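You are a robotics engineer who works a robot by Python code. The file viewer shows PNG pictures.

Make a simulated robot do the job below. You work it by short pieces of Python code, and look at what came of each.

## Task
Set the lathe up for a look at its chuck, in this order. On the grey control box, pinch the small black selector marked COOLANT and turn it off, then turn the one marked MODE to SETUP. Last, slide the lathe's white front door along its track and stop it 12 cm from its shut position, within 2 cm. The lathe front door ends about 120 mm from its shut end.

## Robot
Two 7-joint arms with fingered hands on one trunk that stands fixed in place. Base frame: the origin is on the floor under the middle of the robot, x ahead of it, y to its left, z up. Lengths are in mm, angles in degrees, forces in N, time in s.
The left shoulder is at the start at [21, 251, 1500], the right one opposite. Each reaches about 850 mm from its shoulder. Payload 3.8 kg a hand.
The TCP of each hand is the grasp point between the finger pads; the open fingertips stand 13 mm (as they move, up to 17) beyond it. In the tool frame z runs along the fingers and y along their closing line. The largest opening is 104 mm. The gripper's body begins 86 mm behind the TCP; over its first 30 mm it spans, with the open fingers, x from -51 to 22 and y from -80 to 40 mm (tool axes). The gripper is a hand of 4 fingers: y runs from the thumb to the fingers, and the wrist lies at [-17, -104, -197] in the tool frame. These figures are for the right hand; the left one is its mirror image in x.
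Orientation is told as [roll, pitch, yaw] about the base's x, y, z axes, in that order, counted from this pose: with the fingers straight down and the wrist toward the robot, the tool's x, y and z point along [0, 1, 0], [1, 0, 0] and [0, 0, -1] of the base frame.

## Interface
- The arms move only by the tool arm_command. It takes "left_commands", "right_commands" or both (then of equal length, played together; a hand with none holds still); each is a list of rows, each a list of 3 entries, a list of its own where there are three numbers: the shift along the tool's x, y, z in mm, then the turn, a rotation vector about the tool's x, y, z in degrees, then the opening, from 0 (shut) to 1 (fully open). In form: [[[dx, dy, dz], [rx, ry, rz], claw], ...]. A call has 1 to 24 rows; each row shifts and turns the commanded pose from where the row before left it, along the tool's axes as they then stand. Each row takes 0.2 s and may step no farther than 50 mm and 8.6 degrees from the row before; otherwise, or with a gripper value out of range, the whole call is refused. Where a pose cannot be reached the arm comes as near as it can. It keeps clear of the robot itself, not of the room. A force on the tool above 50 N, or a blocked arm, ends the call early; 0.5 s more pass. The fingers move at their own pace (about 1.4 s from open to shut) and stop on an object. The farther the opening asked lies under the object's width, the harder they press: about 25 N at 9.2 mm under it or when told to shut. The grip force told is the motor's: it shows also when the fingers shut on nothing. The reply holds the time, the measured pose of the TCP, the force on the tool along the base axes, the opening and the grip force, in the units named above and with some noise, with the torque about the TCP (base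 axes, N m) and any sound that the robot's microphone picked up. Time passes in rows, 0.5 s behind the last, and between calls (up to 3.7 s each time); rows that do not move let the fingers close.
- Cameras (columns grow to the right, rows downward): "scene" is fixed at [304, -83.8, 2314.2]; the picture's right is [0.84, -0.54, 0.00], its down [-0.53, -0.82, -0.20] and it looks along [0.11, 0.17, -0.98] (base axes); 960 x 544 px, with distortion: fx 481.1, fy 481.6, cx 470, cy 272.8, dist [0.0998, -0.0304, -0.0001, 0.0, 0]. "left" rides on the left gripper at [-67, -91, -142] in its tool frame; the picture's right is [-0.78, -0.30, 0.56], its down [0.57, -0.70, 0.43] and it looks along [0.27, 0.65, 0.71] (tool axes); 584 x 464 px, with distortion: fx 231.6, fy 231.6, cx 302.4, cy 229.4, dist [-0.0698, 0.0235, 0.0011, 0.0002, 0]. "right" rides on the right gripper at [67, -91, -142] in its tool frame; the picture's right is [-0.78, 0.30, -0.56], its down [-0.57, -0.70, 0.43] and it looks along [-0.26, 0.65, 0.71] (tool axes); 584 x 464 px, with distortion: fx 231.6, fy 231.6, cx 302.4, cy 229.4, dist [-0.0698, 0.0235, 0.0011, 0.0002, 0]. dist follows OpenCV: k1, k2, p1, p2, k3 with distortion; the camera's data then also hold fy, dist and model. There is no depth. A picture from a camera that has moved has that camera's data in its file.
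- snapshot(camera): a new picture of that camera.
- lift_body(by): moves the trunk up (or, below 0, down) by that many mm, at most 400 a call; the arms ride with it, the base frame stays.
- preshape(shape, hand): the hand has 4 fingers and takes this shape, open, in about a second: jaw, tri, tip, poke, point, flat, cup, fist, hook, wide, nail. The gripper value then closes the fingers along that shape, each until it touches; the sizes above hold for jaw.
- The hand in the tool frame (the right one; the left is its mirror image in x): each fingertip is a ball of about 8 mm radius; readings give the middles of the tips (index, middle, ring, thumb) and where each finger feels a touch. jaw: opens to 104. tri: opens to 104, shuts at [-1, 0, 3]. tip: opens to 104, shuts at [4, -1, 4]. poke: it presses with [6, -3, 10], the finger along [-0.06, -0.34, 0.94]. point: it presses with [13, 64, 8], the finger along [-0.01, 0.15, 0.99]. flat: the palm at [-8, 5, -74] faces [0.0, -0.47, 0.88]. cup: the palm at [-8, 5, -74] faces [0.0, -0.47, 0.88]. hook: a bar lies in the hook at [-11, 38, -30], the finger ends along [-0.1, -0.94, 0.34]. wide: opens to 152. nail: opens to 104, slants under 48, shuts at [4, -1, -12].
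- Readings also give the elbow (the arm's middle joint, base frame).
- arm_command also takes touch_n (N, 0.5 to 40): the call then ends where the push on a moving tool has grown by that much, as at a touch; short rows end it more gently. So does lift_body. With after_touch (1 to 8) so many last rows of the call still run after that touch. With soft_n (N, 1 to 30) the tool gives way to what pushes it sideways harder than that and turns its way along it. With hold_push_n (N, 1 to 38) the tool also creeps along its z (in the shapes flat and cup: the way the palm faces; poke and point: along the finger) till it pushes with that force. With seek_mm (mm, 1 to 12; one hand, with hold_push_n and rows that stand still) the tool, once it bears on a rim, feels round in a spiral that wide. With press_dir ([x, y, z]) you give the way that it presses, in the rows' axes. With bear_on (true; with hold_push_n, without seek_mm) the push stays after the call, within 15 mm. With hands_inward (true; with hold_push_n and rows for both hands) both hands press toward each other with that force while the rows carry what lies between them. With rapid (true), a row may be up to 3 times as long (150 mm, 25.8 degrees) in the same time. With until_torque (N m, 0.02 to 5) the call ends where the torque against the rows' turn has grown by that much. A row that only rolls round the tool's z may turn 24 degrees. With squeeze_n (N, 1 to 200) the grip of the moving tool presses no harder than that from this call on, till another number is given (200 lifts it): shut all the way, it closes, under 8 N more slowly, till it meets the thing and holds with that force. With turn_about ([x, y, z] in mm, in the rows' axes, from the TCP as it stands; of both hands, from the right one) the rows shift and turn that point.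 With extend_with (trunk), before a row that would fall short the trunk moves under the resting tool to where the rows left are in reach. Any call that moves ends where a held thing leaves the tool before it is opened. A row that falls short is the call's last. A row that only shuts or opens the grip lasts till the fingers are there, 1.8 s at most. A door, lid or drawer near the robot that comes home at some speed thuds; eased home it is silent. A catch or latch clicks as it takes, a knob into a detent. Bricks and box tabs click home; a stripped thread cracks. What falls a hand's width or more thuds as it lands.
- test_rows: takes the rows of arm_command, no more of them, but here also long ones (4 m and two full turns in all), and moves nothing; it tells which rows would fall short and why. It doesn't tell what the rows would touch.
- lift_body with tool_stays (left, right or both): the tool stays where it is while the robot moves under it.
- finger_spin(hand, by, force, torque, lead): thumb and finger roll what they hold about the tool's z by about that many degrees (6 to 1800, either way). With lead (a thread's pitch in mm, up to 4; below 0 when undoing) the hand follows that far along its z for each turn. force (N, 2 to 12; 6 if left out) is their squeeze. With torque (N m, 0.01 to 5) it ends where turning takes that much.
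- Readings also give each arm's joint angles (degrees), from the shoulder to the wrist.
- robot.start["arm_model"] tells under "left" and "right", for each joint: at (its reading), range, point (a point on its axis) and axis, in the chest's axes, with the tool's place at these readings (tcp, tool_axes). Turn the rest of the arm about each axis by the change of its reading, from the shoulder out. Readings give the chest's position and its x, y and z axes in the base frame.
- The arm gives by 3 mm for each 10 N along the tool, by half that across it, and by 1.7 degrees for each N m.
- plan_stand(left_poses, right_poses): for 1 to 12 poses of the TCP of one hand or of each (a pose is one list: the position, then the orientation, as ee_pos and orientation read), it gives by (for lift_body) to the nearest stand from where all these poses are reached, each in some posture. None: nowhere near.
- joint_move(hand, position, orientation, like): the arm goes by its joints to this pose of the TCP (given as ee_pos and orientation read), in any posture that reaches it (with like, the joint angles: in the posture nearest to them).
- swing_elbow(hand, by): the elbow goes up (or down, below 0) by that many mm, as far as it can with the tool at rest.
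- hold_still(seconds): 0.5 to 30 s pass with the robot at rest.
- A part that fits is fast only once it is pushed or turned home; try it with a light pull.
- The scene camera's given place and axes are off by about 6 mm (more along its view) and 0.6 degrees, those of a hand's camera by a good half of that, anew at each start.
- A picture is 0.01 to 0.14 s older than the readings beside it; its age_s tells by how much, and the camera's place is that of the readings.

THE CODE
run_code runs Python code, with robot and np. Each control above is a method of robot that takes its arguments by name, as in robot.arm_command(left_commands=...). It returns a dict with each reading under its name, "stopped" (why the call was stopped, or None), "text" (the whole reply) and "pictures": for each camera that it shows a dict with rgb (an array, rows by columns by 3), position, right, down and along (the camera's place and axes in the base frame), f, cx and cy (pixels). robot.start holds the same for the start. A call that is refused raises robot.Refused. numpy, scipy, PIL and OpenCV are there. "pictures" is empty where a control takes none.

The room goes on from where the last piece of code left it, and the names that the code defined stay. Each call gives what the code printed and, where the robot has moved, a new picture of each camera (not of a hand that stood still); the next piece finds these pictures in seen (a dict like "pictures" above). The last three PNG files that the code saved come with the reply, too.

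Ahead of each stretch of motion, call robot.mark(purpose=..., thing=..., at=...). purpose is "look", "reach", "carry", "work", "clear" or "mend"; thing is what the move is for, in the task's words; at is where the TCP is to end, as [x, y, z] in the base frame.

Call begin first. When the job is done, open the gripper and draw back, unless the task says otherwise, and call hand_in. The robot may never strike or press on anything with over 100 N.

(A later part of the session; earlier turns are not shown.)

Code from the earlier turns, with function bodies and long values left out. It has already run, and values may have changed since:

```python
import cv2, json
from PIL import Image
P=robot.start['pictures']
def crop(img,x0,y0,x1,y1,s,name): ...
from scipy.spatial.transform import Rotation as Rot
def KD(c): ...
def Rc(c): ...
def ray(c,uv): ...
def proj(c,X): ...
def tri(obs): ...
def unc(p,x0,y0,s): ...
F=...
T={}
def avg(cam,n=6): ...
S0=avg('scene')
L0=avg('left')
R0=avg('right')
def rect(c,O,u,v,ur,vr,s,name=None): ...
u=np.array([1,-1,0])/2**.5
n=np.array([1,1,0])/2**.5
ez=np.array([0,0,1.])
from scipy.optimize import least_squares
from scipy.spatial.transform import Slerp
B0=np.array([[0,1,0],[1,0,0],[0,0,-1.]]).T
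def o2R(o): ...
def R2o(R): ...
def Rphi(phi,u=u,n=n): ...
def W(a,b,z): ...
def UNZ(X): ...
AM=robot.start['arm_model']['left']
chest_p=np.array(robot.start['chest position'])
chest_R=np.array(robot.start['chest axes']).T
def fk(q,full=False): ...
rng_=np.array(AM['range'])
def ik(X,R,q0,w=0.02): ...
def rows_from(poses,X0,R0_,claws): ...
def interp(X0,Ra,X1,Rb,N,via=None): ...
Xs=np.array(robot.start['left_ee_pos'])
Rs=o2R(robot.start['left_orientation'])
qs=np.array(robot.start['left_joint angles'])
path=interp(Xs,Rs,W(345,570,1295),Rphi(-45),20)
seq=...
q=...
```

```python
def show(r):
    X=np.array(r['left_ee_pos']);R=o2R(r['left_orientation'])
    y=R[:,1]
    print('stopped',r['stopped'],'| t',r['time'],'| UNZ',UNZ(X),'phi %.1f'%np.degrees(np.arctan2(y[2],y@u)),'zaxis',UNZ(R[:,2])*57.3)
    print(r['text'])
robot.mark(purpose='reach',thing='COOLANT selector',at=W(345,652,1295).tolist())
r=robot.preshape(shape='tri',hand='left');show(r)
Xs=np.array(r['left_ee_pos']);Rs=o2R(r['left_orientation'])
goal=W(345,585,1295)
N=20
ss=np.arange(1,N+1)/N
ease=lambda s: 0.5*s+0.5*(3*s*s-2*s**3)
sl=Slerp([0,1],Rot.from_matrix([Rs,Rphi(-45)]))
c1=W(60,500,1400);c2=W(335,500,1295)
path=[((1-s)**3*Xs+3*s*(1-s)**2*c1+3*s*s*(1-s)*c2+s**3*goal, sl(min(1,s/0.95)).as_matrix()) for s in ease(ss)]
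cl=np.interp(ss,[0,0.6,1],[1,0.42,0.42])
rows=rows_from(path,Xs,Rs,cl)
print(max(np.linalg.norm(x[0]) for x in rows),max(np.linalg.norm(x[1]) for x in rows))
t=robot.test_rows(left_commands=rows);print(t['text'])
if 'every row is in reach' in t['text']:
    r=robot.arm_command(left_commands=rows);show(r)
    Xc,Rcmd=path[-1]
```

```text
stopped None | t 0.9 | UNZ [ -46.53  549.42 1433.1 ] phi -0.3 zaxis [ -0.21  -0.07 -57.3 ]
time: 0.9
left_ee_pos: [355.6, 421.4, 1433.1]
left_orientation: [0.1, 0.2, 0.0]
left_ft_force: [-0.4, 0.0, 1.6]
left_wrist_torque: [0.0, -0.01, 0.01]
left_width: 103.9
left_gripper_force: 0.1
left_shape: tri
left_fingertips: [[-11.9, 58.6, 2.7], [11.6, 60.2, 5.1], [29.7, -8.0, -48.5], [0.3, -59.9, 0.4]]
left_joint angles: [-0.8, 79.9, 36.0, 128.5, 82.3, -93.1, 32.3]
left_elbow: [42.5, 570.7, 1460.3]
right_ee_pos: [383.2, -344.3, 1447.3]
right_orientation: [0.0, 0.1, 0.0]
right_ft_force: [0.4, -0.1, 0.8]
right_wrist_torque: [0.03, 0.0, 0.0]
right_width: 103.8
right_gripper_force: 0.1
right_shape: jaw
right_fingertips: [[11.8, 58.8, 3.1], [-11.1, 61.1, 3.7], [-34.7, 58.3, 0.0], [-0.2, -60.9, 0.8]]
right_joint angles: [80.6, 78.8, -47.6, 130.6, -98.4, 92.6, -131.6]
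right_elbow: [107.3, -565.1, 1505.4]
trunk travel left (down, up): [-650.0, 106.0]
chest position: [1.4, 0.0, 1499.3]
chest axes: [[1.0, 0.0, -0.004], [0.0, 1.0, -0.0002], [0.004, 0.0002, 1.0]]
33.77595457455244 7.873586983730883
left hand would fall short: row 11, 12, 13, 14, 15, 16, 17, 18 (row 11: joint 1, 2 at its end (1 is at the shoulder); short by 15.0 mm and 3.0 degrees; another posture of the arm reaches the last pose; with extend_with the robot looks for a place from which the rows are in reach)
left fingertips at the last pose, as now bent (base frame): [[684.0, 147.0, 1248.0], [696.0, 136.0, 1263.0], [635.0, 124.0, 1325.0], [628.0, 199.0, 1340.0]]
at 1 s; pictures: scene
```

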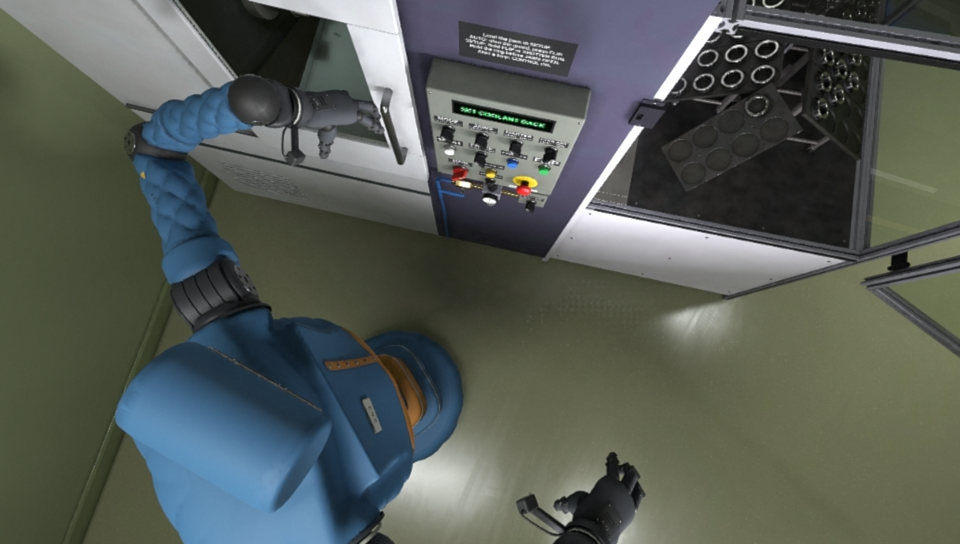

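```python
qs=np.array(r['left_joint angles'])
def mk(c1,c2,goal,N=20,rot_end=0.95,Rg=Rphi(-45)):
    ss=np.arange(1,N+1)/N
    sl=Slerp([0,1],Rot.from_matrix([Rs,Rg]))
    return [((1-s)**3*Xs+3*s*(1-s)**2*c1+3*s*s*(1-s)*c2+s**3*goal, sl(min(1,s0/rot_end)).as_matrix()) for s,s0 in zip(ease(ss),ss)]
tail=[(W(345,655,1295),Rphi(-45)),(W(345,655,1295),Rphi(45)),(W(345,610,1295),Rphi(45)),(W(110,610,1295),Rphi(45))]
for c1,c2 in [(W(60,550,1390),W(300,540,1295)),(W(60,540,1330),W(300,530,1280)),(W(120,540,1400),W(320,540,1295)),(W(40,540,1280),W(280,530,1270)),(W(100,520,1300),W(300,530,1280))]:
    path=mk(c1,c2,goal)
    q=qs;mx=0;Q=[]
    for x,R_ in path+tail:
        q,e=ik(x,R_,q);Q.append(q);mx=max(mx,e)
    print(UNZ(c1),UNZ(c2),'err',round(mx,1));print(np.array(Q)[[2,5,9,14,19,21,23]])
    print(robot.test_rows(left_commands=rows_from(path+tail,Xs,Rs,0.42))['text'].split('\n')[0])
```

```text
[  60.  550. 1390.] [ 300.  540. 1295.] err 130.2
[[  -9.43   98.44   29.85  131.18   78.51  -77.18   30.5 ]
 [ -27.49  121.55   33.85  130.63   69.35  -65.12   37.17]
 [ -51.03  147.     44.2   117.93   57.62  -67.29   36.72]
 [ -66.    147.     52.14  108.83   38.49  -57.45    8.93]
 [ -66.    147.     47.08  105.65   27.81  -45.53  -10.3 ]
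 [ -66.    147.     32.6   102.1   -16.79  -63.5    92.45]
 [ -66.    147.      9.8   125.12  -20.   -109.15  102.76]]
every row is in reach
[  60.  540. 1330.] [ 300.  530. 1280.] err 130.2
[[ -10.07   96.98   28.29  132.87   75.77  -76.68   31.73]
 [ -31.1   121.68   32.68  132.85   63.67  -64.33   42.22]
 [ -56.07  147.     45.45  118.86   53.03  -69.61   40.13]
 [ -66.    147.     50.8   109.62   37.4   -56.27   10.72]
 [ -66.    147.     47.08  105.65   27.81  -45.53  -10.3 ]
 [ -66.    147.     32.6   102.1   -16.79  -63.5    92.45]
 [ -66.    147.      9.8   125.12  -20.   -109.15  102.76]]
every row is in reach
[ 120.  540. 1400.] [ 320.  540. 1295.] err 130.2
[[ -12.87  103.65   31.24  130.36   79.52  -73.5    33.76]
 [ -30.96  128.01   36.72  127.43   71.17  -63.41   40.39]
 [ -59.53  147.     55.19  112.53   57.18  -73.66   31.42]
 [ -66.    147.     52.57  107.88   38.61  -55.25    8.23]
 [ -66.    147.     47.08  105.65   27.81  -45.53  -10.3 ]
 [ -66.    147.     32.6   102.1   -16.79  -63.5    92.45]
 [ -66.    147.      9.8   125.12  -20.   -109.15  102.76]]
every row is in reach
[  40.  540. 1280.] [ 280.  530. 1270.] err 130.2
[[  -9.32   93.51   26.67  134.07   73.15  -77.98   30.87]
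 [ -32.7   118.92   30.39  134.89   58.42  -64.31   43.86]
 [ -56.28  147.     41.14  121.26   49.04  -68.27   44.77]
 [ -66.    147.     49.36  110.48   36.48  -56.72   12.38]
 [ -66.    147.     47.08  105.65   27.81  -45.53  -10.3 ]
 [ -66.    147.     32.6   102.1   -16.79  -63.5    92.45]
 [ -66.    147.      9.8   125.12  -20.   -109.15  102.76]]
every row is in reach
[ 100.  520. 1300.] [ 300.  530. 1280.] err 130.2
[[ -12.92  100.04   28.33  133.63   74.77  -73.73   35.29]
 [ -35.34  126.13   34.21  132.45   61.63  -63.43   47.8 ]
 [ -62.76  147.     51.81  116.75   51.04  -74.03   38.63]
 [ -66.    147.     50.6   109.59   37.14  -55.35   11.02]
 [ -66.    147.     47.08  105.65   27.81  -45.53  -10.3 ]
 [ -66.    147.     32.6   102.1   -16.79  -63.5    92.45]
 [ -66.    147.      9.8   125.12  -20.   -109.15  102.76]]
every row is in reach
at 1 s; pictures: scene
```

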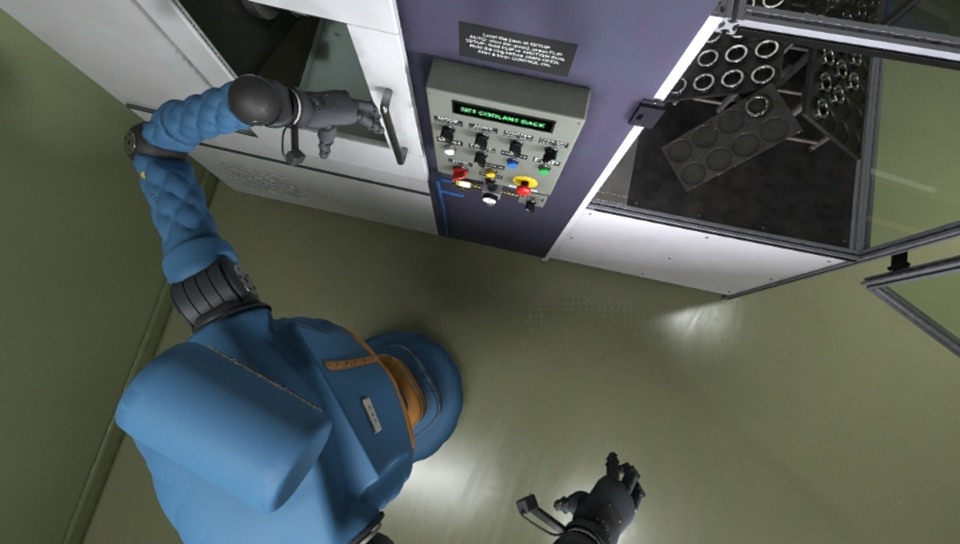

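```python
path=mk(W(60,540,1330),W(300,530,1285),goal)
rows=rows_from(path,Xs,Rs,cl)
print(max(np.linalg.norm(x[0]) for x in rows),max(np.linalg.norm(x[1]) for x in rows))
t=robot.test_rows(left_commands=rows);print(t['text'])
if 'every row is in reach' in t['text']:
    robot.mark(purpose='reach',thing='COOLANT selector',at=W(345,652,1295).tolist())
    r=robot.arm_command(left_commands=rows);show(r)
    Xc,Rcmd=path[-1]
```

```text
31.47590560701208 6.311492572128957
left hand would fall short: row 12, 13, 14, 15, 16, 17, 18, 19 (row 12: joint 1, 2 at its end (1 is at the shoulder); short by 30.0 mm and 6.0 degrees; another posture of the arm reaches the last pose; with extend_with the robot looks for a place from which the rows are in reach)
left fingertips at the last pose, as now bent (base frame): [[683.0, 147.0, 1248.0], [696.0, 136.0, 1263.0], [635.0, 124.0, 1325.0], [628.0, 199.0, 1340.0]]
at 1 s; pictures: scene
```

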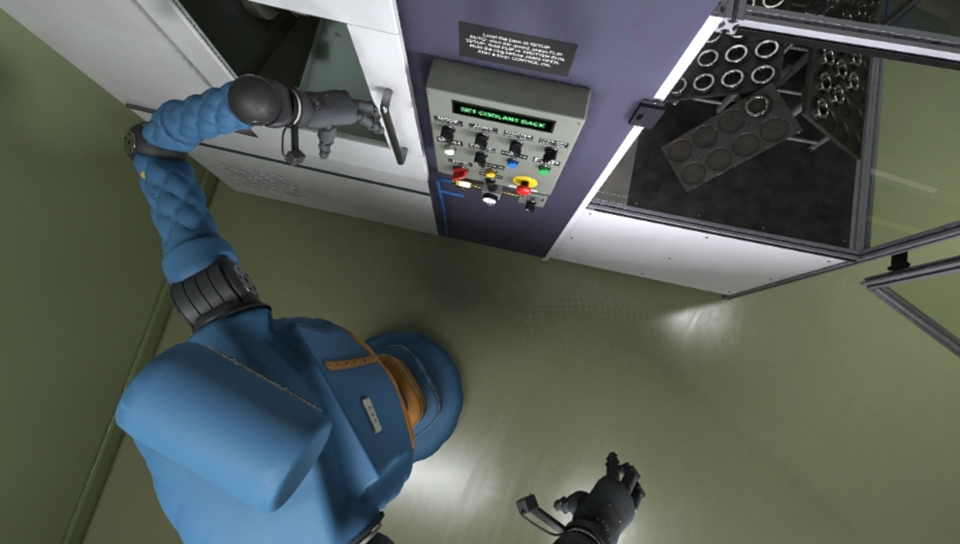

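```python
def cost_ik(X,R,q0,pref,w):
    def f(q):
        x,r=fk(q);return np.r_[x-X,np.degrees(Rot.from_matrix(r@R.T).as_rotvec())*3,w*(q-pref)]
    s=least_squares(f,q0,bounds=(rng_[:,0],rng_[:,1]));return s.x,np.linalg.norm(s.fun[:6])
sols=[]
rs=np.random.RandomState(0)
for i in range(40):
    q0=rs.uniform(rng_[:,0],rng_[:,1]);q,e=ik(goal,Rphi(-45),q0,0.002)
    if e<0.5:sols.append(q)
sols.sort(key=lambda q:np.linalg.norm(q-qs))
for q in sols[:25]:
    pts=fk(q,True)[2];print(q,round(np.linalg.norm(q-qs)),'elb',UNZ(pts[3]))
```

```text
[ 58.06  15.41 -64.02  83.27  -5.16 -80.76 -54.94] 187 elb [ -10.87  428.25 1342.28]
[ 52.95  12.54 -55.89  83.27 -10.63 -79.91 -61.13] 188 elb [  -8.95  410.43 1319.89]
[ 52.69  12.36 -55.46  83.27 -10.92 -79.85 -61.46] 188 elb [  -8.79  409.39 1318.76]
[ 48.55   9.17 -48.46  83.27 -15.76 -78.56 -66.98] 191 elb [  -5.24  390.76 1301.15]
[ 72.37  19.16 -85.47  83.27   8.5  -80.31 -39.47] 191 elb [  -6.79  457.7  1406.47]
[ 72.68  19.18 -85.92  83.27   8.77 -80.26 -39.16] 192 elb [  -6.58  458.06 1407.85]
[ 46.18   6.93 -44.23  83.27 -18.73 -77.53 -70.39] 192 elb [  -2.21  378.09 1291.47]
[ 76.71  19.26 -91.83  83.27  12.38 -79.51 -35.06] 194 elb [  -3.32  461.82 1426.28]
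[ 36.82  -7.   -23.82  83.26 -33.17 -69.57 -87.32] 207 elb [  22.34  304.23 1260.81]
[ 32.61 -23.    -4.83  83.27 134.67  58.24  77.36] 208 elb [  56.86  229.67 1266.36]
[ 32.61 -23.    -4.83  83.27 134.67  58.24  77.36] 208 elb [  56.86  229.67 1266.36]
[ 34.28 -14.02 -15.29  83.27 141.09  64.83  85.64] 214 elb [  36.97  269.99 1258.8 ]
[ 34.15 -14.51 -14.74  83.26 -39.28 -64.5  -94.82] 216 elb [  38.03  267.71 1258.95]
[ 100.76   10.54 -128.74   83.27   34.23  -68.75   -9.58] 221 elb [  36.23  441.75 1541.11]
[ 39.08  -2.52 -29.65  83.27 150.93  72.35  97.56] 226 elb [  13.63  327.11 1266.23]
[  32.61  -23.     -4.84   83.26  -45.33  -58.25 -102.63] 226 elb [  56.87  229.68 1266.37]
[  32.61  -23.     -4.84   83.26  -45.33  -58.25 -102.63] 226 elb [  56.87  229.68 1266.38]
[  32.61  -23.     -4.84   83.26  -45.33  -58.25 -102.63] 226 elb [  56.87  229.68 1266.37]
[  32.61  -23.     -4.84   83.26  -45.33  -58.25 -102.63] 226 elb [  56.87  229.68 1266.38]
[ 48.34   9.   -48.1   83.27 164.    78.48 112.73] 243 elb [  -5.03  389.75 1300.3 ]
[ 48.34   9.   -48.1   83.27 164.    78.48 112.73] 243 elb [  -5.03  389.75 1300.3 ]
[  80.81   18.93  -97.84   83.27 -164.     78.47  149.06] 366 elb [   0.83  463.81 1445.17]
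[  80.81   18.93  -97.84   83.27 -164.     78.47  149.06] 366 elb [   0.83  463.81 1445.17]
[  95.95   13.81 -120.83   83.26 -150.4    72.    164.86] 373 elb [  24.88  453.03 1517.36]
at 1 s; pictures: none, as the robot has not moved
```

```python
tips=np.array(r['left_fingertips'])
def sweep(qa,qb,pr=True):
    for s in np.linspace(0,1,11):
        q=qa+(qb-qa)*s;X,R_,pts=fk(q,True)
        tp=X+tips@R_.T
        if pr:print(round(s,1),UNZ(X),'max tip n %.0f'%(tp@n).max(),'cam',UNZ(X+R_@np.array([-67,-91,-142])),'elb',UNZ(pts[3]))
for qb in (sols[0],sols[4],sols[6]):
    print(qb);sweep(qs,qb)
# self-motion at the start
q=qs.copy()
for dz in range(0,-140,-20):
    e0=fk(qs,True)[2][3]
    def f(q):
        x,R_,p=fk(q,True);return np.r_[x-fk(qs)[0],np.degrees(Rot.from_matrix(R_@Rs.T).as_rotvec())*3,(p[3][2]-e0[2]-dz)]
    s=least_squares(f,q,bounds=(rng_[:,0],rng_[:,1]));q=s.x
    qq=q.copy();mx=0
    for x,R_ in path: qq,e=ik(x,R_,qq);mx=max(mx,e)
    print(dz,q,round(s.cost,1),'->',qq,round(mx,1))
```

```text
[ 58.06  15.41 -64.02  83.27  -5.16 -80.76 -54.94]
0.0 [ -47.85  546.7  1434.19] max tip n 598 cam [ -64.71  435.05 1576.27] elb [-373.93  433.37 1460.23]
0.1 [ -47.23  585.73 1397.98] max tip n 636 cam [ -64.1   470.33 1537.02] elb [-361.36  435.03 1423.23]
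0.2 [ -37.57  615.95 1355.27] max tip n 665 cam [ -53.84  496.91 1491.29] elb [-340.4   437.93 1389.05]
0.3 [ -16.95  636.82 1310.98] max tip n 682 cam [ -33.36  513.6  1443.19] elb [-311.76  441.56 1359.3 ]
0.4 [  14.74  648.9  1270.32] max tip n 690 cam [  -3.86  520.26 1396.97] elb [-276.5   445.28 1335.35]
0.5 [  56.27  653.44 1238.03] max tip n 688 cam [  32.25  517.96 1356.37] elb [-235.98  448.35 1318.24]
0.6 [ 105.76  651.93 1217.9 ] max tip n 679 cam [  72.09  508.79 1324.27] elb [-191.76  449.96 1308.6 ]
0.7 [ 161.26  645.34 1212.66] max tip n 664 cam [ 113.2   495.29 1302.7 ] elb [-145.52  449.37 1306.61]
0.8 [ 220.96  633.46 1223.85] max tip n 644 cam [ 154.08  479.6  1293.05] elb [ -98.93  445.89 1312.04]
0.9 [ 283.01  614.45 1251.76] max tip n 620 cam [ 194.18  462.54 1296.12] elb [ -53.58  438.97 1324.25]
1.0 [ 345.  585. 1295.] max tip n 590 cam [ 233.28  443.   1311.97] elb [ -10.87  428.25 1342.28]
[ 72.37  19.16 -85.47  83.27   8.5  -80.31 -39.47]
0.0 [ -47.85  546.7  1434.19] max tip n 598 cam [ -64.71  435.05 1576.27] elb [-373.93  433.37 1460.23]
0.1 [ -41.94  579.01 1394.98] max tip n 629 cam [ -59.53  468.25 1537.66] elb [-359.93  436.79 1425.22]
0.2 [ -24.67  602.1  1350.84] max tip n 650 cam [ -43.25  491.49 1493.51] elb [-336.99  442.35 1393.71]
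0.3 [   4.4   615.75 1306.88] max tip n 660 cam [ -15.99  503.61 1448.11] elb [-306.03  449.32 1367.69]
0.4 [  43.56  620.99 1268.  ] max tip n 660 cam [  19.83  504.75 1405.33] elb [-268.44  456.78 1348.77]
0.5 [  89.83  619.85 1238.11] max tip n 652 cam [  60.3   496.65 1368.05] elb [-225.97  463.7  1338.04]
0.6 [ 140.04  614.98 1220.05] max tip n 639 cam [ 101.3   482.6  1337.98] elb [-180.54  469.02 1336.02]
0.7 [ 191.76  608.77 1215.71] max tip n 625 cam [ 139.67  466.86 1316.11] elb [-134.15  471.78 1342.65]
0.8 [ 243.59  602.5  1226.43] max tip n 611 cam [ 174.05  453.6  1303.43] elb [ -88.67  471.16 1357.33]
0.9 [ 294.87  595.49 1252.95] max tip n 600 cam [ 204.8   445.58 1301.42] elb [ -45.77  466.58 1379.05]
1.0 [ 345.  585. 1295.] max tip n 590 cam [ 233.28  443.   1311.97] elb [  -6.79  457.7  1406.47]
[ 46.18   6.93 -44.23  83.27 -18.73 -77.53 -70.39]
0.0 [ -47.85  546.7  1434.19] max tip n 598 cam [ -64.71  435.05 1576.27] elb [-373.93  433.37 1460.23]
0.1 [ -50.5   592.1  1400.57] max tip n 642 cam [ -68.45  472.55 1535.92] elb [-361.98  433.08 1418.79]
0.2 [ -46.12  628.56 1358.77] max tip n 677 cam [ -63.11  502.11 1487.83] elb [-341.39  432.94 1379.99]
0.3 [ -31.54  654.99 1313.57] max tip n 701 cam [ -47.68  522.25 1436.27] elb [-312.84  432.57 1345.38]
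0.4 [  -5.22  671.47 1270.52] max tip n 714 cam [ -22.57  532.5  1385.94] elb [-277.35  431.49 1316.28]
0.5 [  32.9   678.84 1235.11] max tip n 715 cam [  10.65  533.45 1341.42] elb [-236.2   429.14 1293.76]
0.6 [  81.85  678.16 1212.09] max tip n 707 cam [  49.9   526.61 1306.67] elb [-190.92  424.91 1278.53]
0.7 [ 140.02  669.93 1205.06] max tip n 690 cam [  93.2   513.76 1284.77] elb [-143.17  418.2  1270.92]
0.8 [ 205.32  653.41 1216.33] max tip n 666 cam [ 139.03  496.07 1277.83] elb [ -94.69  408.43 1270.9 ]
0.9 [ 274.95  626.31 1246.67] max tip n 633 cam [ 186.22  473.22 1286.97] elb [ -47.17  395.17 1278.01]
1.0 [ 345.  585. 1295.] max tip n 590 cam [ 233.28  443.   1311.97] elb [  -2.21  378.09 1291.47]
0 [  0.43  79.89  34.84 128.4   82.28 -93.42  32.19] 0.0 -> [-66.   147.    47.08 105.65  27.81 -45.53 -10.3 ] 92.1
-20 [ 11.98  75.75  26.28 128.4   80.15 -98.49  31.4 ] 0.0 -> [-66.   147.    47.08 105.65  27.81 -45.53 -10.3 ] 92.1
-40 [  19.33   71.07   22.15  128.41   77.74 -103.86   30.33] 0.0 -> [ 71.76  19.11 -84.58  83.27   7.95 -80.4  -40.1 ] 0.0
-60 [  24.85   65.84   20.22  128.41   74.91 -109.69   28.85] 0.0 -> [ 70.78  19.01 -83.13  83.27   7.05 -80.53 -41.11] 0.0
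-80 [  28.31   60.46   20.38  128.59   71.77 -115.     26.79] 1.2 -> [ 69.77  18.88 -81.65  83.27   6.14 -80.65 -42.15] 0.0
-100 [  25.87   57.51   24.22  129.71   70.19 -115.     24.72] 55.5 -> [ 69.49  18.84 -81.24  83.27   5.88 -80.68 -42.44] 0.0
-120 [  23.9    54.43   27.59  130.93   68.49 -115.     22.57] 191.9 -> [ 69.4   18.83 -81.1   83.27   5.8  -80.69 -42.54] 0.0
at 1 s; pictures: none, as the robot has not moved
```

```python
def mk2(c1,c2,goal,N,r0,r1,Rm=None):
    ss=np.arange(1,N+1)/N
    out=[]
    Rg=Rphi(-45)
    for s,s0 in zip(ease(ss),ss):
        t=np.clip((s0-r0)/(r1-r0),0,1)
        if Rm is None: R_=Slerp([0,1],Rot.from_matrix([Rs,Rg]))(t)
        else:
            a=Slerp([0,1],Rot.from_matrix([Rs,Rm]))(t);b=Slerp([0,1],Rot.from_matrix([Rm,Rg]))(t)
            R_=Slerp([0,1],Rot.concatenate([a,b]))(t)
        out.append(((1-s)**3*Xs+3*s*(1-s)**2*c1+3*s*s*(1-s)*c2+s**3*goal,R_.as_matrix()))
    return out
cands=[]
for c1 in (W(60,570,1330),W(0,560,1280),W(140,570,1380),W(100,570,1260)):
  for r0 in (0,0.25):
    for nm,Rm in (('none',None),('pitch',o2R([0,-45,0])),('pitch70',o2R([0,-70,0]))):
        path=mk2(c1,W(300,545,1280),goal,22,r0,0.97,Rm)
        rows=rows_from(path,Xs,Rs,0.42)
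        mr=max(np.linalg.norm(x[1]) for x in rows)
        q=qs;mx=0;m2=0
        for x,R_ in path: q,e=ik(x,R_,q);mx=max(mx,e);m2=max(m2,q[1])
        txt=robot.test_rows(left_commands=rows)['text'].split('\n')[0][:60] if mr<8.6 else 'too fast'
        print(UNZ(c1),r0,nm,round(mr,1),round(mx,1),round(m2),txt)
```

```text
[  60.  570. 1330.] 0 none 5.6 92.1 147 every row is in reach
[  60.  570. 1330.] 0 pitch 11.2 0.0 77 too fast
[  60.  570. 1330.] 0 pitch70 11.8 0.0 74 too fast
[  60.  570. 1330.] 0.25 none 7.6 92.1 147 every row is in reach
[  60.  570. 1330.] 0.25 pitch 14.9 92.1 147 too fast
[  60.  570. 1330.] 0.25 pitch70 15.6 92.1 147 too fast
[  -0.  560. 1280.] 0 none 5.6 92.1 147 every row is in reach
[  -0.  560. 1280.] 0 pitch 11.2 0.0 75 too fast
[  -0.  560. 1280.] 0 pitch70 11.8 5.2 73 too fast
[  -0.  560. 1280.] 0.25 none 7.6 92.1 147 every row is in reach
[  -0.  560. 1280.] 0.25 pitch 14.9 92.1 147 too fast
[  -0.  560. 1280.] 0.25 pitch70 15.6 92.1 147 too fast
[ 140.  570. 1380.] 0 none 5.6 92.1 147 every row is in reach
[ 140.  570. 1380.] 0 pitch 11.2 92.1 147 too fast
[ 140.  570. 1380.] 0 pitch70 11.8 0.0 77 too fast
[ 140.  570. 1380.] 0.25 none 7.6 92.1 147 every row is in reach
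[ 140.  570. 1380.] 0.25 pitch 14.9 92.1 147 too fast
[ 140.  570. 1380.] 0.25 pitch70 15.6 92.1 147 too fast
[ 100.  570. 1260.] 0 none 5.6 92.1 147 every row is in reach
[ 100.  570. 1260.] 0 pitch 11.2 0.0 77 too fast
[ 100.  570. 1260.] 0 pitch70 11.8 0.0 74 too fast
[ 100.  570. 1260.] 0.25 none 7.6 92.1 147 every row is in reach
[ 100.  570. 1260.] 0.25 pitch 14.9 92.1 147 too fast
[ 100.  570. 1260.] 0.25 pitch70 15.6 92.1 147 too fast
at 1 s; pictures: scene
```

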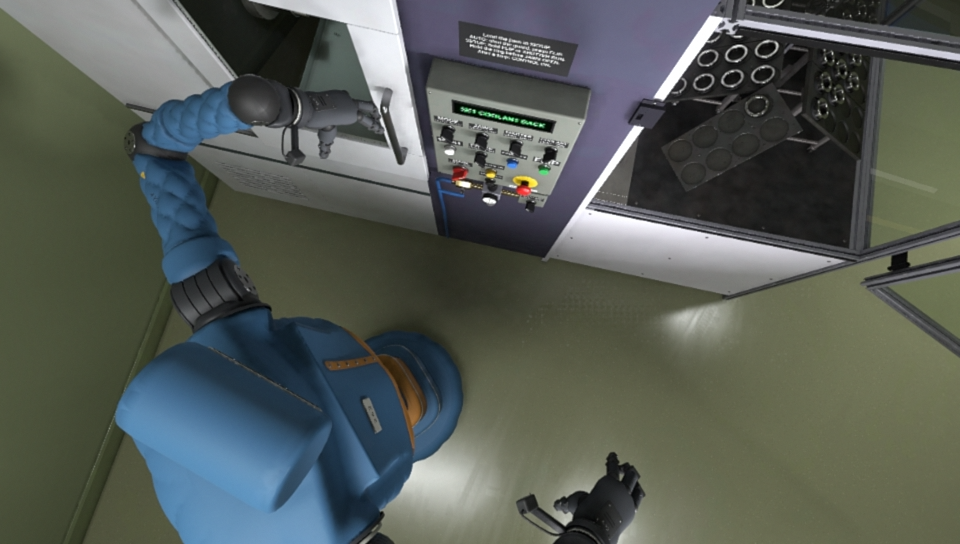

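```python
def retime(dense,X0,R0_,dmax=40,amax=8,N=None):
    Xp=[X0]+[d[0] for d in dense];Rp=[R0_]+[d[1] for d in dense]
    c=[0]
    for i in range(1,len(Xp)):
        c.append(c[-1]+max(np.linalg.norm(Xp[i]-Xp[i-1])/dmax,np.degrees(Rot.from_matrix(Rp[i-1].T@Rp[i]).magnitude())/amax,1e-6))
    c=np.array(c)
    if N is None:N=int(np.ceil(c[-1]))
    ts=np.minimum(np.arange(1,N+1)/N*c[-1],c[-1])
    sl=Slerp(c,Rot.from_matrix(Rp));Xp=np.array(Xp)
    return [(np.array([np.interp(t,c,Xp[:,k]) for k in range(3)]),sl(t).as_matrix()) for t in ts]
best={}
for nm,Rm in (('a',o2R([0,-45,0])),('b',o2R([0,-55,15])),('c',o2R([0,-70,20])),('d',o2R([0,-60,30]))):
  for c1 in (W(40,560,1330),W(60,555,1290)):
    path=retime(mk2(c1,W(300,540,1280),goal,200,0,0.98,Rm),Xs,Rs,35,7.8)
    cl=np.interp(np.arange(1,len(path)+1)/len(path),[0,0.6,1],[1,0.42,0.42])
    rows=rows_from(path,Xs,Rs,cl)
    q=qs;mx=0;m2=0;m6=0;tn=0
    for (x,R_),c in zip(path,cl):
        q,e=ik(x,R_,q);mx=max(mx,e);m2=max(m2,q[1]);m6=max(m6,abs(q[5]))
        tp=np.array([[-12,8+52*c,4],[12,8+52*c,4],[0,-8-52*c,4]]);tn=max(tn,((x+tp@R_.T)@n).max())
    txt=[robot.test_rows(left_commands=rows)['text'].split('\n')[0][:60] for k in range(2)] if len(rows)<=24 else 'long'
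    print(nm,UNZ(c1),len(rows),round(mx,1),round(m2),round(m6),round(tn),q,txt)
    best[(nm,round(c1[2]))]=(path,rows)
```

```text
a [  40.  560. 1330.] 20 0.0 74 89 600 [ 66.24  18.23 -76.42  83.27   2.86 -80.94 -45.86] ['every row is in reach', 'every row is in reach']
a [  60.  555. 1290.] 20 0.0 74 88 599 [ 65.84  18.14 -75.83  83.27   2.48 -80.96 -46.29] ['every row is in reach', 'every row is in reach']
b [  40.  560. 1330.] 20 3.4 74 90 601 [ 65.18  17.97 -74.84  83.27   1.85 -80.98 -47.  ] ['left hand would fall short: row 3, 4, 12, 13, 14, 15, 16, 17', 'left hand would fall short: row 3, 4, 12, 13, 14, 15, 16, 17']
b [  60.  555. 1290.] 20 2.6 74 90 600 [ 64.81  17.88 -74.28  83.27   1.5  -80.99 -47.4 ] ['left hand would fall short: row 3, 4 (row 3: joint 4 at its ', 'left hand would fall short: row 3, 4 (row 3: joint 4 at its ']
c [  40.  560. 1330.] 21 92.1 147 91 600 [-66.   147.    47.08 105.65  27.81 -45.53 -10.3 ] ['left hand would fall short: row 3, 4, 5, 6, 7 (row 3: joint ', 'left hand would fall short: row 3, 4, 5, 6, 7 (row 3: joint ']
c [  60.  555. 1290.] 21 92.1 147 91 600 [-66.   147.    47.08 105.65  27.81 -45.53 -10.3 ] ['left hand would fall short: row 3, 4, 5, 6, 7 (row 3: joint ', 'left hand would fall short: row 3, 4, 5, 6, 7 (row 3: joint ']
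d [  40.  560. 1330.] 21 92.1 147 92 601 [-66.   147.    47.08 105.65  27.81 -45.53 -10.3 ] ['left hand would fall short: row 3, 4, 5, 6, 19, 20, 21 (row ', 'left hand would fall short: row 3, 4, 5, 6, 19, 20, 21 (row ']
d [  60.  555. 1290.] 21 92.1 147 92 601 [-66.   147.    47.08 105.65  27.81 -45.53 -10.3 ] ['left hand would fall short: row 3, 4, 5, 6, 20, 21 (row 3: j', 'left hand would fall short: row 3, 4, 5, 6, 20, 21 (row 3: j']
at 1 s; pictures: scene
```

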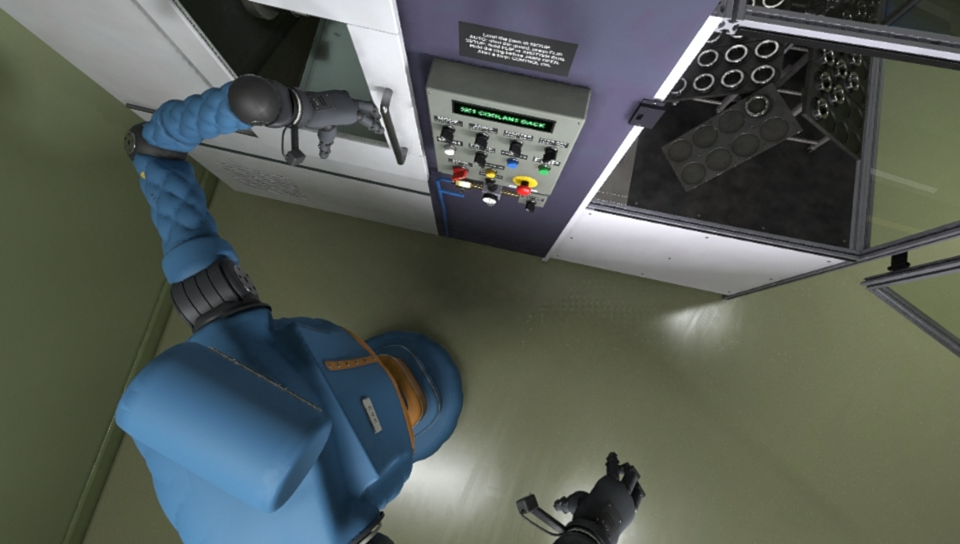

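```python
path,rows=best[('a',1330)]
robot.mark(purpose='reach',thing='COOLANT selector',at=W(345,652,1295).tolist())
r=robot.arm_command(left_commands=rows);show(r)
Xc,Rcmd=path[-1]
L1=avg('left',4)
Image.fromarray(L1['rgb']).resize((1168,928),Image.LANCZOS).save('a.png')
```

```text
stopped None | t 5.8 | UNZ [ 346.69  583.29 1297.1 ] phi -44.6 zaxis [-0.23 57.3   0.07]
time: 5.8
left_ee_pos: [657.6, 167.3, 1297.1]
left_orientation: [90.1, 44.6, -44.7]
left_ft_force: [-0.9, -0.8, 0.8]
left_wrist_torque: [0.03, 0.01, -0.03]
left_width: 43.4
left_gripper_force: 0.0
left_shape: tri
left_fingertips: [[-8.9, 29.5, 4.1], [10.8, 29.3, 4.0], [29.3, -7.1, -54.0], [0.7, -30.9, 3.2]]
left_joint angles: [68.8, 19.0, -79.9, 84.9, 5.0, -82.2, -43.0]
left_elbow: [316.1, 328.3, 1391.3]
right_ee_pos: [383.7, -342.5, 1446.8]
right_orientation: [0.1, 0.1, 0.0]
right_ft_force: [0.8, -0.8, 0.5]
right_wrist_torque: [-0.01, -0.01, 0.01]
right_width: 103.8
right_gripper_force: 0.0
right_shape: jaw
right_fingertips: [[11.8, 58.8, 3.1], [-11.1, 61.1, 3.7], [-34.7, 58.3, 0.0], [-0.2, -60.9, 0.8]]
right_joint angles: [80.8, 78.9, -47.4, 130.7, -98.2, 92.8, -131.5]
right_elbow: [107.0, -565.3, 1503.9]
left joints allow a turn about the tool's z of: [70.0, -140.0]
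trunk travel left (down, up): [-650.0, 106.0]
chest position: [5.0, -2.1, 1499.0]
chest axes: [[1.0, 0.0, -0.0051], [0.0, 1.0, 0.001], [0.0051, -0.001, 1.0]]
at 6 s; pictures: scene, left, a.png
```

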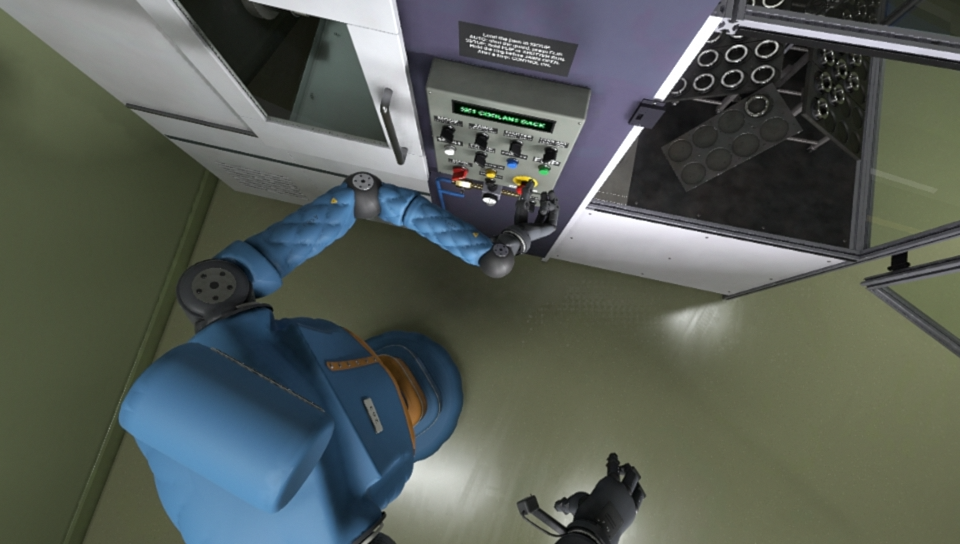

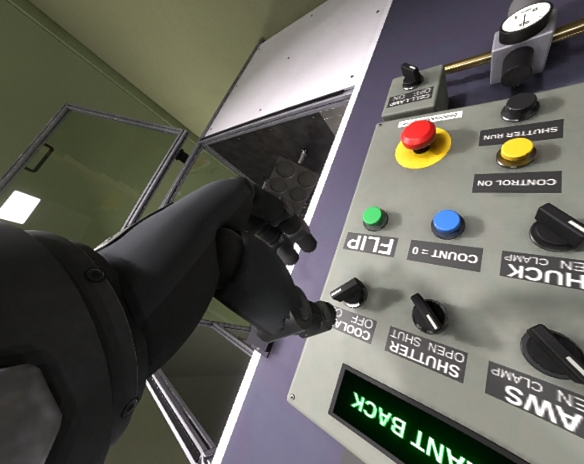

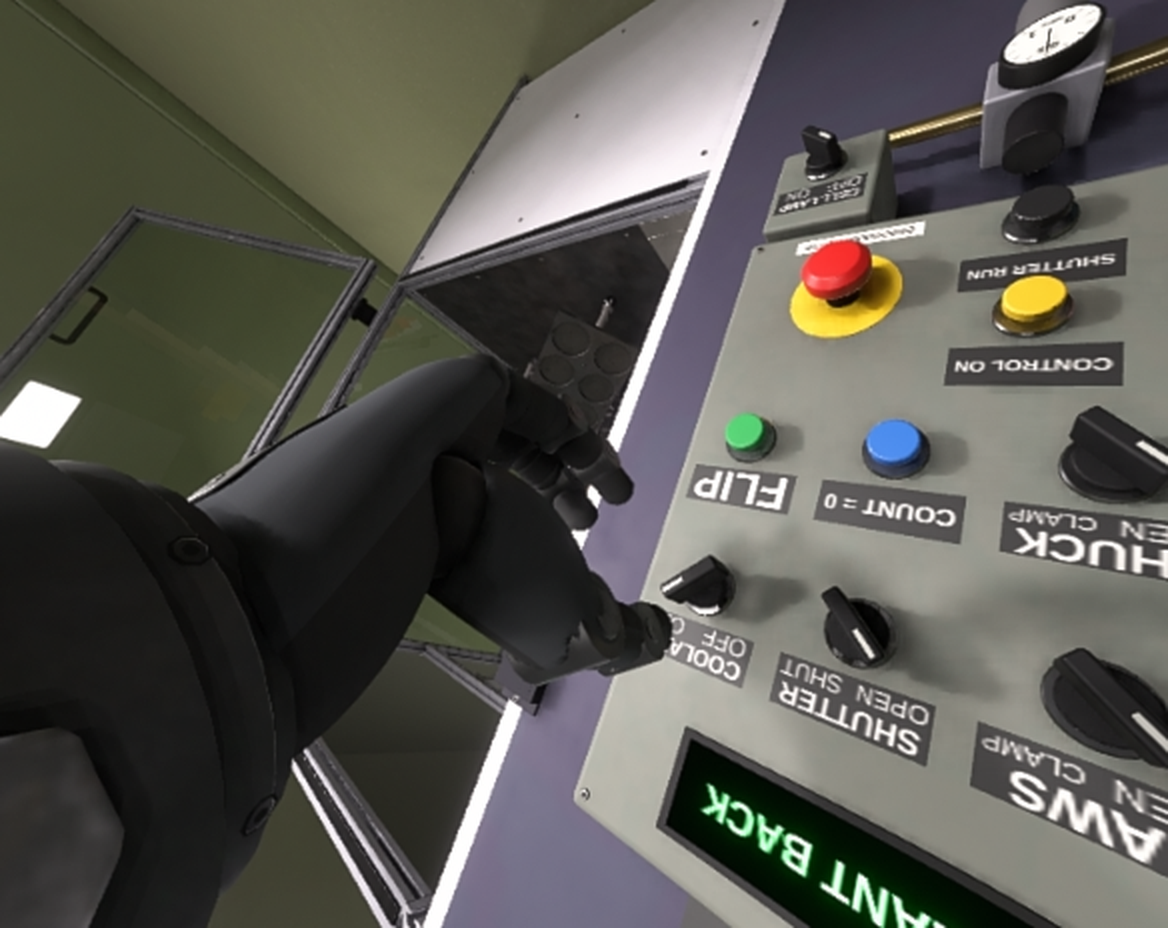

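```python
rect(L1,682*n,u,ez,(150,410),(1050,1440),3,'a.png')
crop(L1['rgb'],315,250,465,390,8,'b.png')
crop(L1['rgb'],270,160,390,350,6,'c.png')
print({k:v for k,v in L1.items() if k!='rgb'})
```

```text
{'position': array([ 478.7,  145.5, 1313.9]), 'right': array([-0.14,  0.93, -0.34]), 'down': array([0.23, 0.37, 0.9 ]), 'along': array([ 0.96,  0.05, -0.27]), 'f': 231.6, 'cx': 302.4, 'cy': 229.4, 'fy': 231.6, 'dist': array([-0.07,  0.02,  0.  ,  0.  ,  0.  ]), 'model': 'radial', 'age_s': 0.026}
at 6 s; pictures: a.png, b.png, c.png
```

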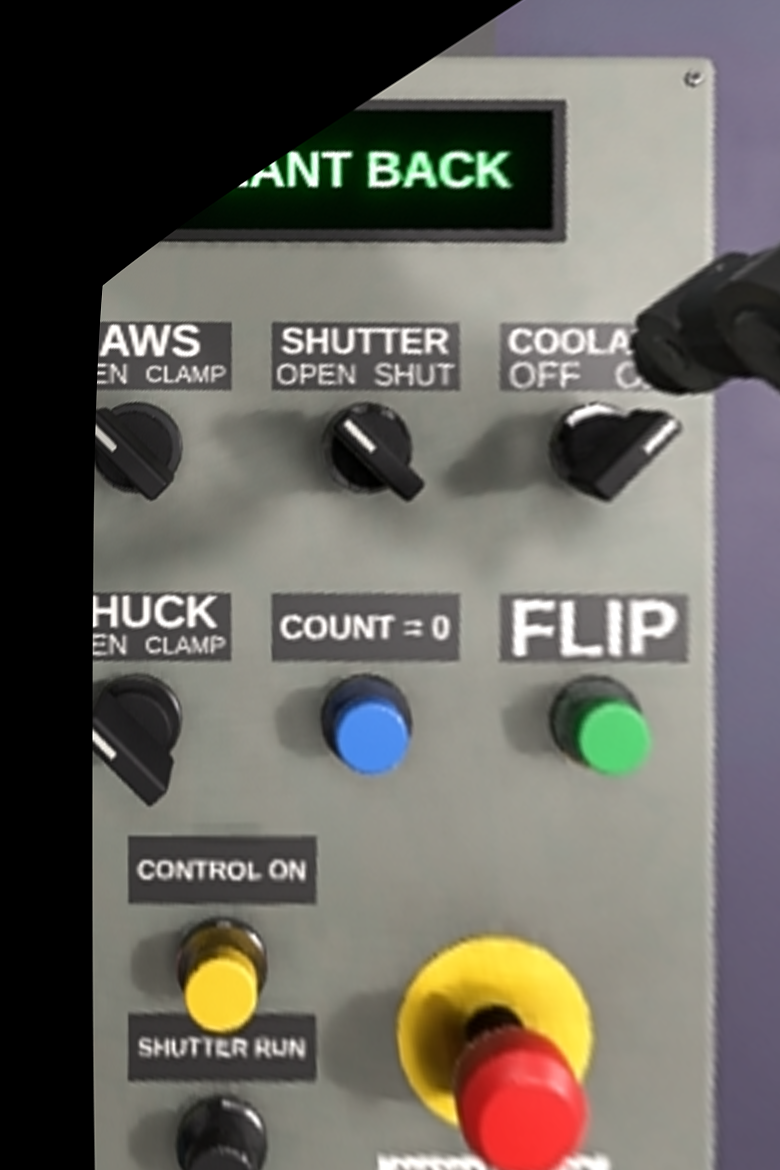

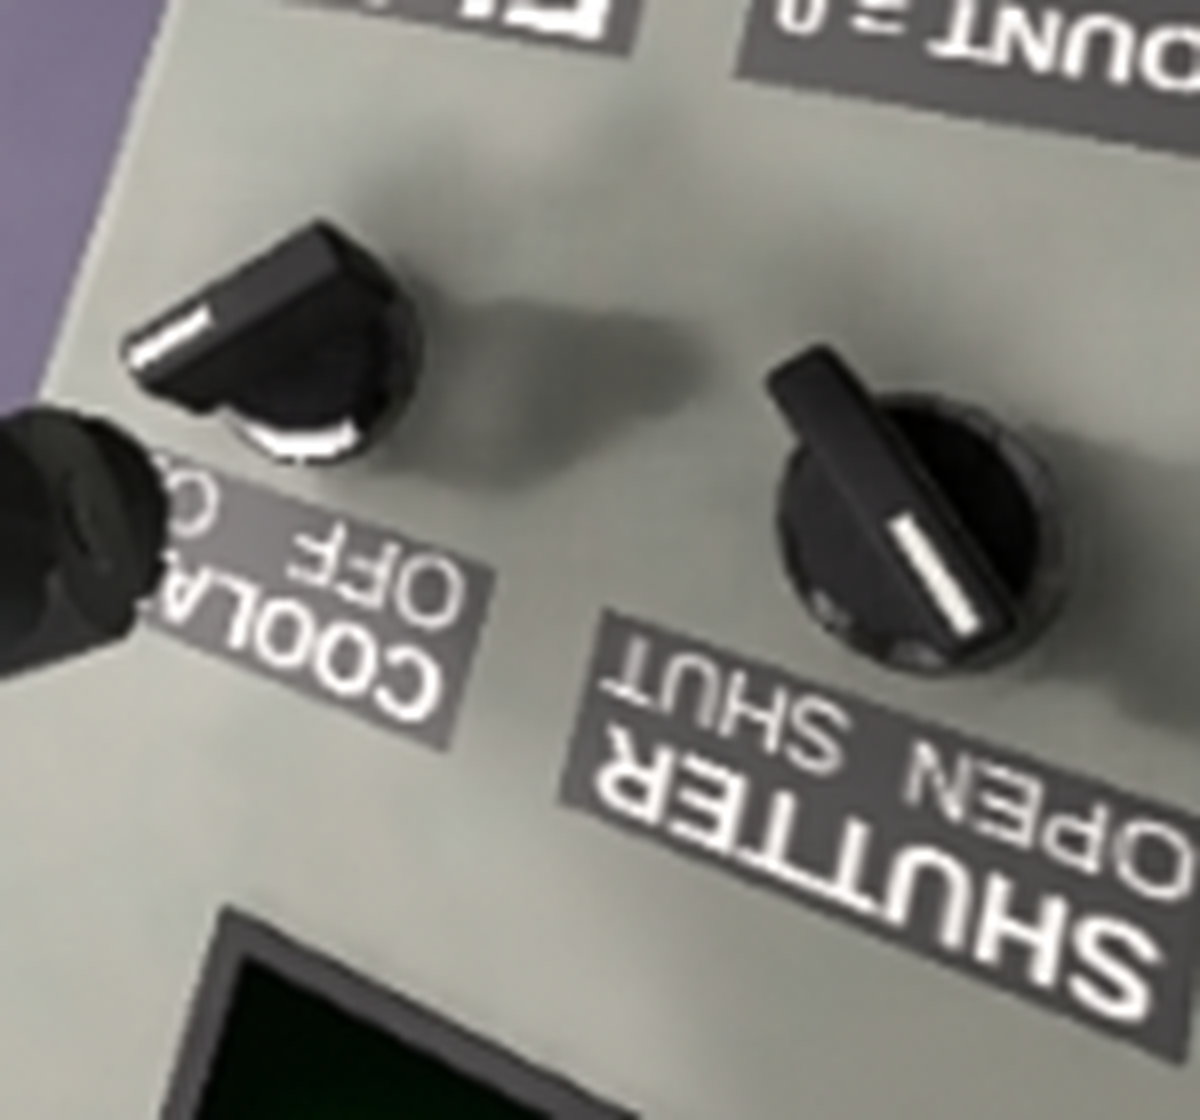

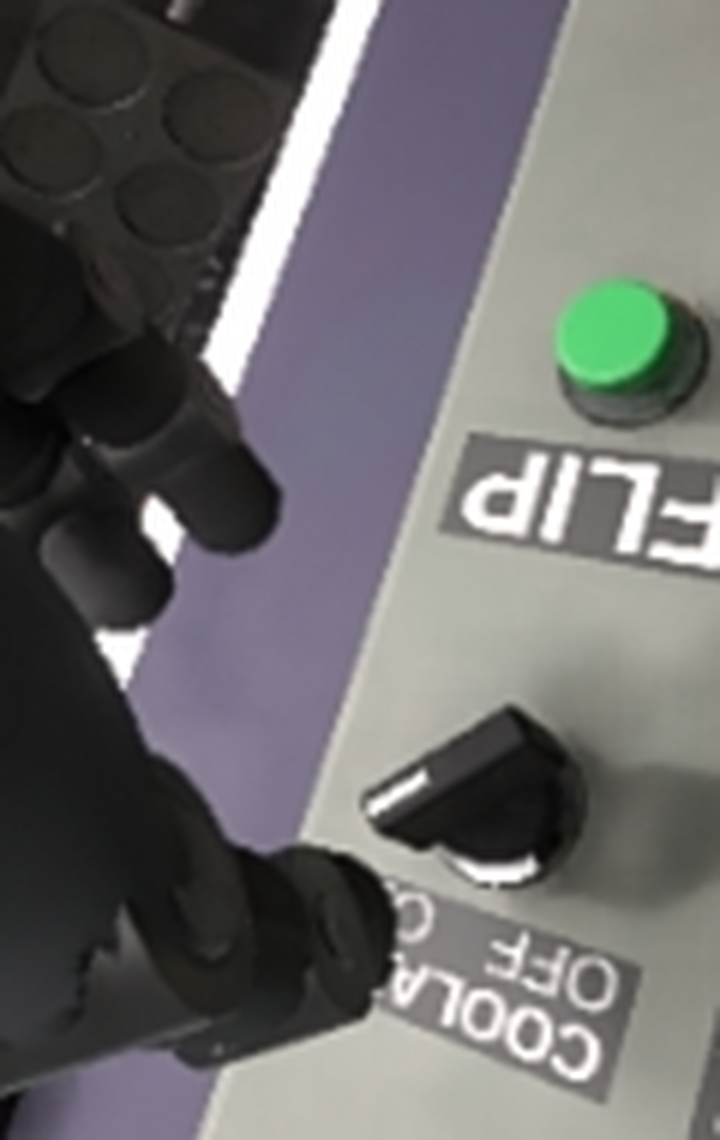

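```python
def back(c,p,n0,u0,z0,s): return proj(c,W(u0+p[0]/s,n0,z0-p[1]/s))[0]
b0=lambda p:back(L0,p,680,60,1440,3.2); bs=lambda p:back(S0,p,680,60,1440,3.2); b1=lambda p:back(L1,p,682,150,1440,3)
cams={'S0':(S0,'S'),'L0':(L0,'L'),'L1':(L1,'L'),'R0':(R0,'R')}
obs=[] # (point, cam, uv, sigma, onplane)
def add(name,**kw):
    for k,v in kw.items(): obs.append((name,k,np.array(v,float)))
add('p_shTL',L0=b0((556,325)),L1=b1((272,322)),S0=bs((570,357)))
add('p_shTR',L0=b0((760,325)),L1=b1((459,322)),S0=bs((778,361)))
add('p_shBL',L0=b0((556,401)),L1=b1((272,390)),S0=bs((568,437)))
add('p_shBR',L0=b0((760,401)),L1=b1((459,390)),S0=bs((776,441)))
add('p_jTR',L0=b0((510,325)),L1=b1((231,322)),S0=bs((524,357)))
add('p_jBR',L0=b0((510,401)),L1=b1((231,390)),S0=bs((522,436)))
add('p_cTL',L0=b0((804,325)),L1=b1((500,323)),S0=bs((826,364)))
add('p_cBL',L0=b0((804,401)),L1=b1((500,390)),S0=bs((824,443)))
add('p_nTL',L0=b0((557,620)),L1=b1((272,593)),S0=bs((570,668)))
add('p_nTR',L0=b0((758,620)),L1=b1((459,593)),S0=bs((776,672)))
add('p_nBL',L0=b0((557,690)),L1=b1((272,660)),S0=bs((568,746)))
add('p_nBR',L0=b0((758,690)),L1=b1((459,660)),S0=bs((774,750)))
add('p_mTL',L0=b0((60,326)),S0=bs((60,352)))
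add('p_mTR',L0=b0((262,326)),S0=bs((270,354)))
add('p_mBL',L0=b0((60,402)),S0=bs((59,432)))
add('p_mBR',L0=b0((262,402)),S0=bs((268,434)))
add('dTR',L0=b0((881,88)),L1=b1((566,100)),S0=bs((899,116)))
add('dBR',L0=b0((881,240)),L1=b1((566,241)),S0=bs((897,281)))
add('green',L0=b0((983,822)),L1=b1((614,737)),S0=unc((668,803),410,10,5),R0=unc((343,68),0,0,6))
add('blue',L0=b0((722,824)),L1=b1((371,736)),S0=unc((511,772),410,10,5))
add('yellow',L0=unc((726,928),230,10,5),L1=b1((220,996)),S0=unc((404,822),410,10,5))
add('gauge',L0=unc((823,1110),230,10,5),L1=unc((1052,35),0,0,2),S0=unc((397,955),410,10,5),R0=unc((105,708),0,0,6))
add('p_sBR',L1=unc((761,249),0,0,2),R0=unc((567,532),0,0,6))
add('coolmark',L0=unc((626,250),290,60,8),L1=unc((171,340),315,250,8))
add('shutmark',L0=unc((533,524),290,60,8),L1=unc((935,575),315,250,8))
def adj(c,e):
    d=dict(c);R=Rc(c);R2=R@Rot.from_rotvec(np.radians(e[3:])).as_matrix()
    d['position']=c['position']+R@e[:3];d['right'],d['down'],d['along']=R2.T;return d
def BA(obs,cams,extra=None):
    names=sorted({o[0] for o in obs});X0=np.array([tri([(cams[c][0],uv) for p,c,uv in obs if p==nm])[0] for nm in names])
    ck=list(cams)
    def unpack(x):
        E={'S':x[0:6],'L':x[6:12],'R':x[12:18]};pl=x[18:20];pe=x[20:20+6*len(ck)].reshape(-1,6)
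        return E,pl,pe,x[20+6*len(ck):].reshape(-1,3)
    def f(x):
        E,pl,pe,X=unpack(x);res=[]
        for i,k in enumerate(ck):
            c=adj(cams[k][0],E[cams[k][1]]+pe[i]);oo=[o for o in obs if o[1]==k]
            if oo: res+=list(((proj(c,X[[names.index(o[0]) for o in oo]])-np.array([o[2] for o in oo]))/0.5).ravel())
        res+=list(E['S']/np.array([4,4,8,.4,.4,.4]))+list(E['L']/np.array([2,2,3,.25,.25,.25]))+list(E['R']/np.array([2,2,3,.25,.25,.25]))
        res+=list((pe/np.array([.4,.4,.4,.08,.08,.08])).ravel())
        for nm,p in zip(names,X):
            if nm.startswith('p_'): res.append((p@n-pl[0]-pl[1]*(p@u-230))/0.3)
        if extra: res+=list(extra(E,pe))
        return np.array(res)
    x0=np.r_[np.zeros(18),682,0,np.zeros(6*len(ck)),X0.ravel()]
    s=least_squares(f,x0,loss='soft_l1');E,pl,pe,X=unpack(s.x)
    print('cost',s.cost,'plane',pl[0],np.degrees(pl[1]));print(E)
    return E,pl,{nm:p for nm,p in zip(names,X)},{k:adj(cams[k][0],E[cams[k][1]]+pe[i]) for i,k in enumerate(ck)}
E,pl,PT,CA=BA(obs,cams)
for k,v in PT.items():print(k,UNZ(v))
X1=np.array(r['left_ee_pos']);R1=o2R(r['left_orientation']);tp=X1+np.array(r['left_fingertips'])@R1.T
im=Image.fromarray(L1['rgb'][160:350,270:390]).resize((720,1140),Image.LANCZOS);im=np.array(im)
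for c,col in((L1,(255,0,0)),(CA['L1'],(0,255,0))):
    for p,X in zip(proj(c,tp),tp):
        rr=8*231.6/((X-c['position'])@c['along'])*6
        cv2.circle(im,(int((p[0]-270+.5)*6),int((p[1]-160+.5)*6)),int(rr),col,1)
Image.fromarray(im).save('a.png')
```

```text
cost 11.113265411411826 plane 689.8159202380135 -0.11737317174165472
{'S': array([-0.15, -1.68, -0.08,  0.4 ,  0.41, -0.29]), 'L': array([-2.07, -1.76, -1.37, -0.18, -0.14, -0.11]), 'R': array([-0.2 , -0.15,  0.09, -0.01, -0.21,  0.09])}
blue [ 274.97  677.17 1195.68]
coolmark [ 360.13  660.38 1296.65]
dBR [ 343.68  688.38 1361.88]
dTR [ 343.8   688.81 1410.93]
gauge [229.53 691.78 883.12]
green [ 354.56  676.59 1196.19]
p_cBL [ 321.25  689.6  1309.9 ]
p_cTL [ 321.38  689.65 1333.45]
p_jBR [ 227.6   689.82 1309.52]
p_jTR [ 227.57  689.85 1333.31]
p_mBL [  82.58  690.11 1308.16]
p_mBR [ 147.76  689.99 1308.42]
p_mTL [  82.64  690.11 1332.73]
p_mTR [ 147.98  690.01 1332.87]
p_nBL [ 242.35  689.78 1215.71]
p_nBR [ 307.2   689.65 1215.98]
p_nTL [ 242.27  689.78 1238.96]
p_nTR [ 307.15  689.65 1239.21]
p_sBR [ 389.22  689.51 1030.99]
p_shBL [ 241.9   689.77 1309.6 ]
p_shBR [ 306.92  689.62 1309.87]
p_shTL [ 241.89  689.81 1333.41]
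p_shTR [ 306.99  689.67 1333.7 ]
shutmark [ 267.9   659.8  1296.33]
yellow [ 225.36  678.16 1108.99]
at 6 s; pictures: a.png
```

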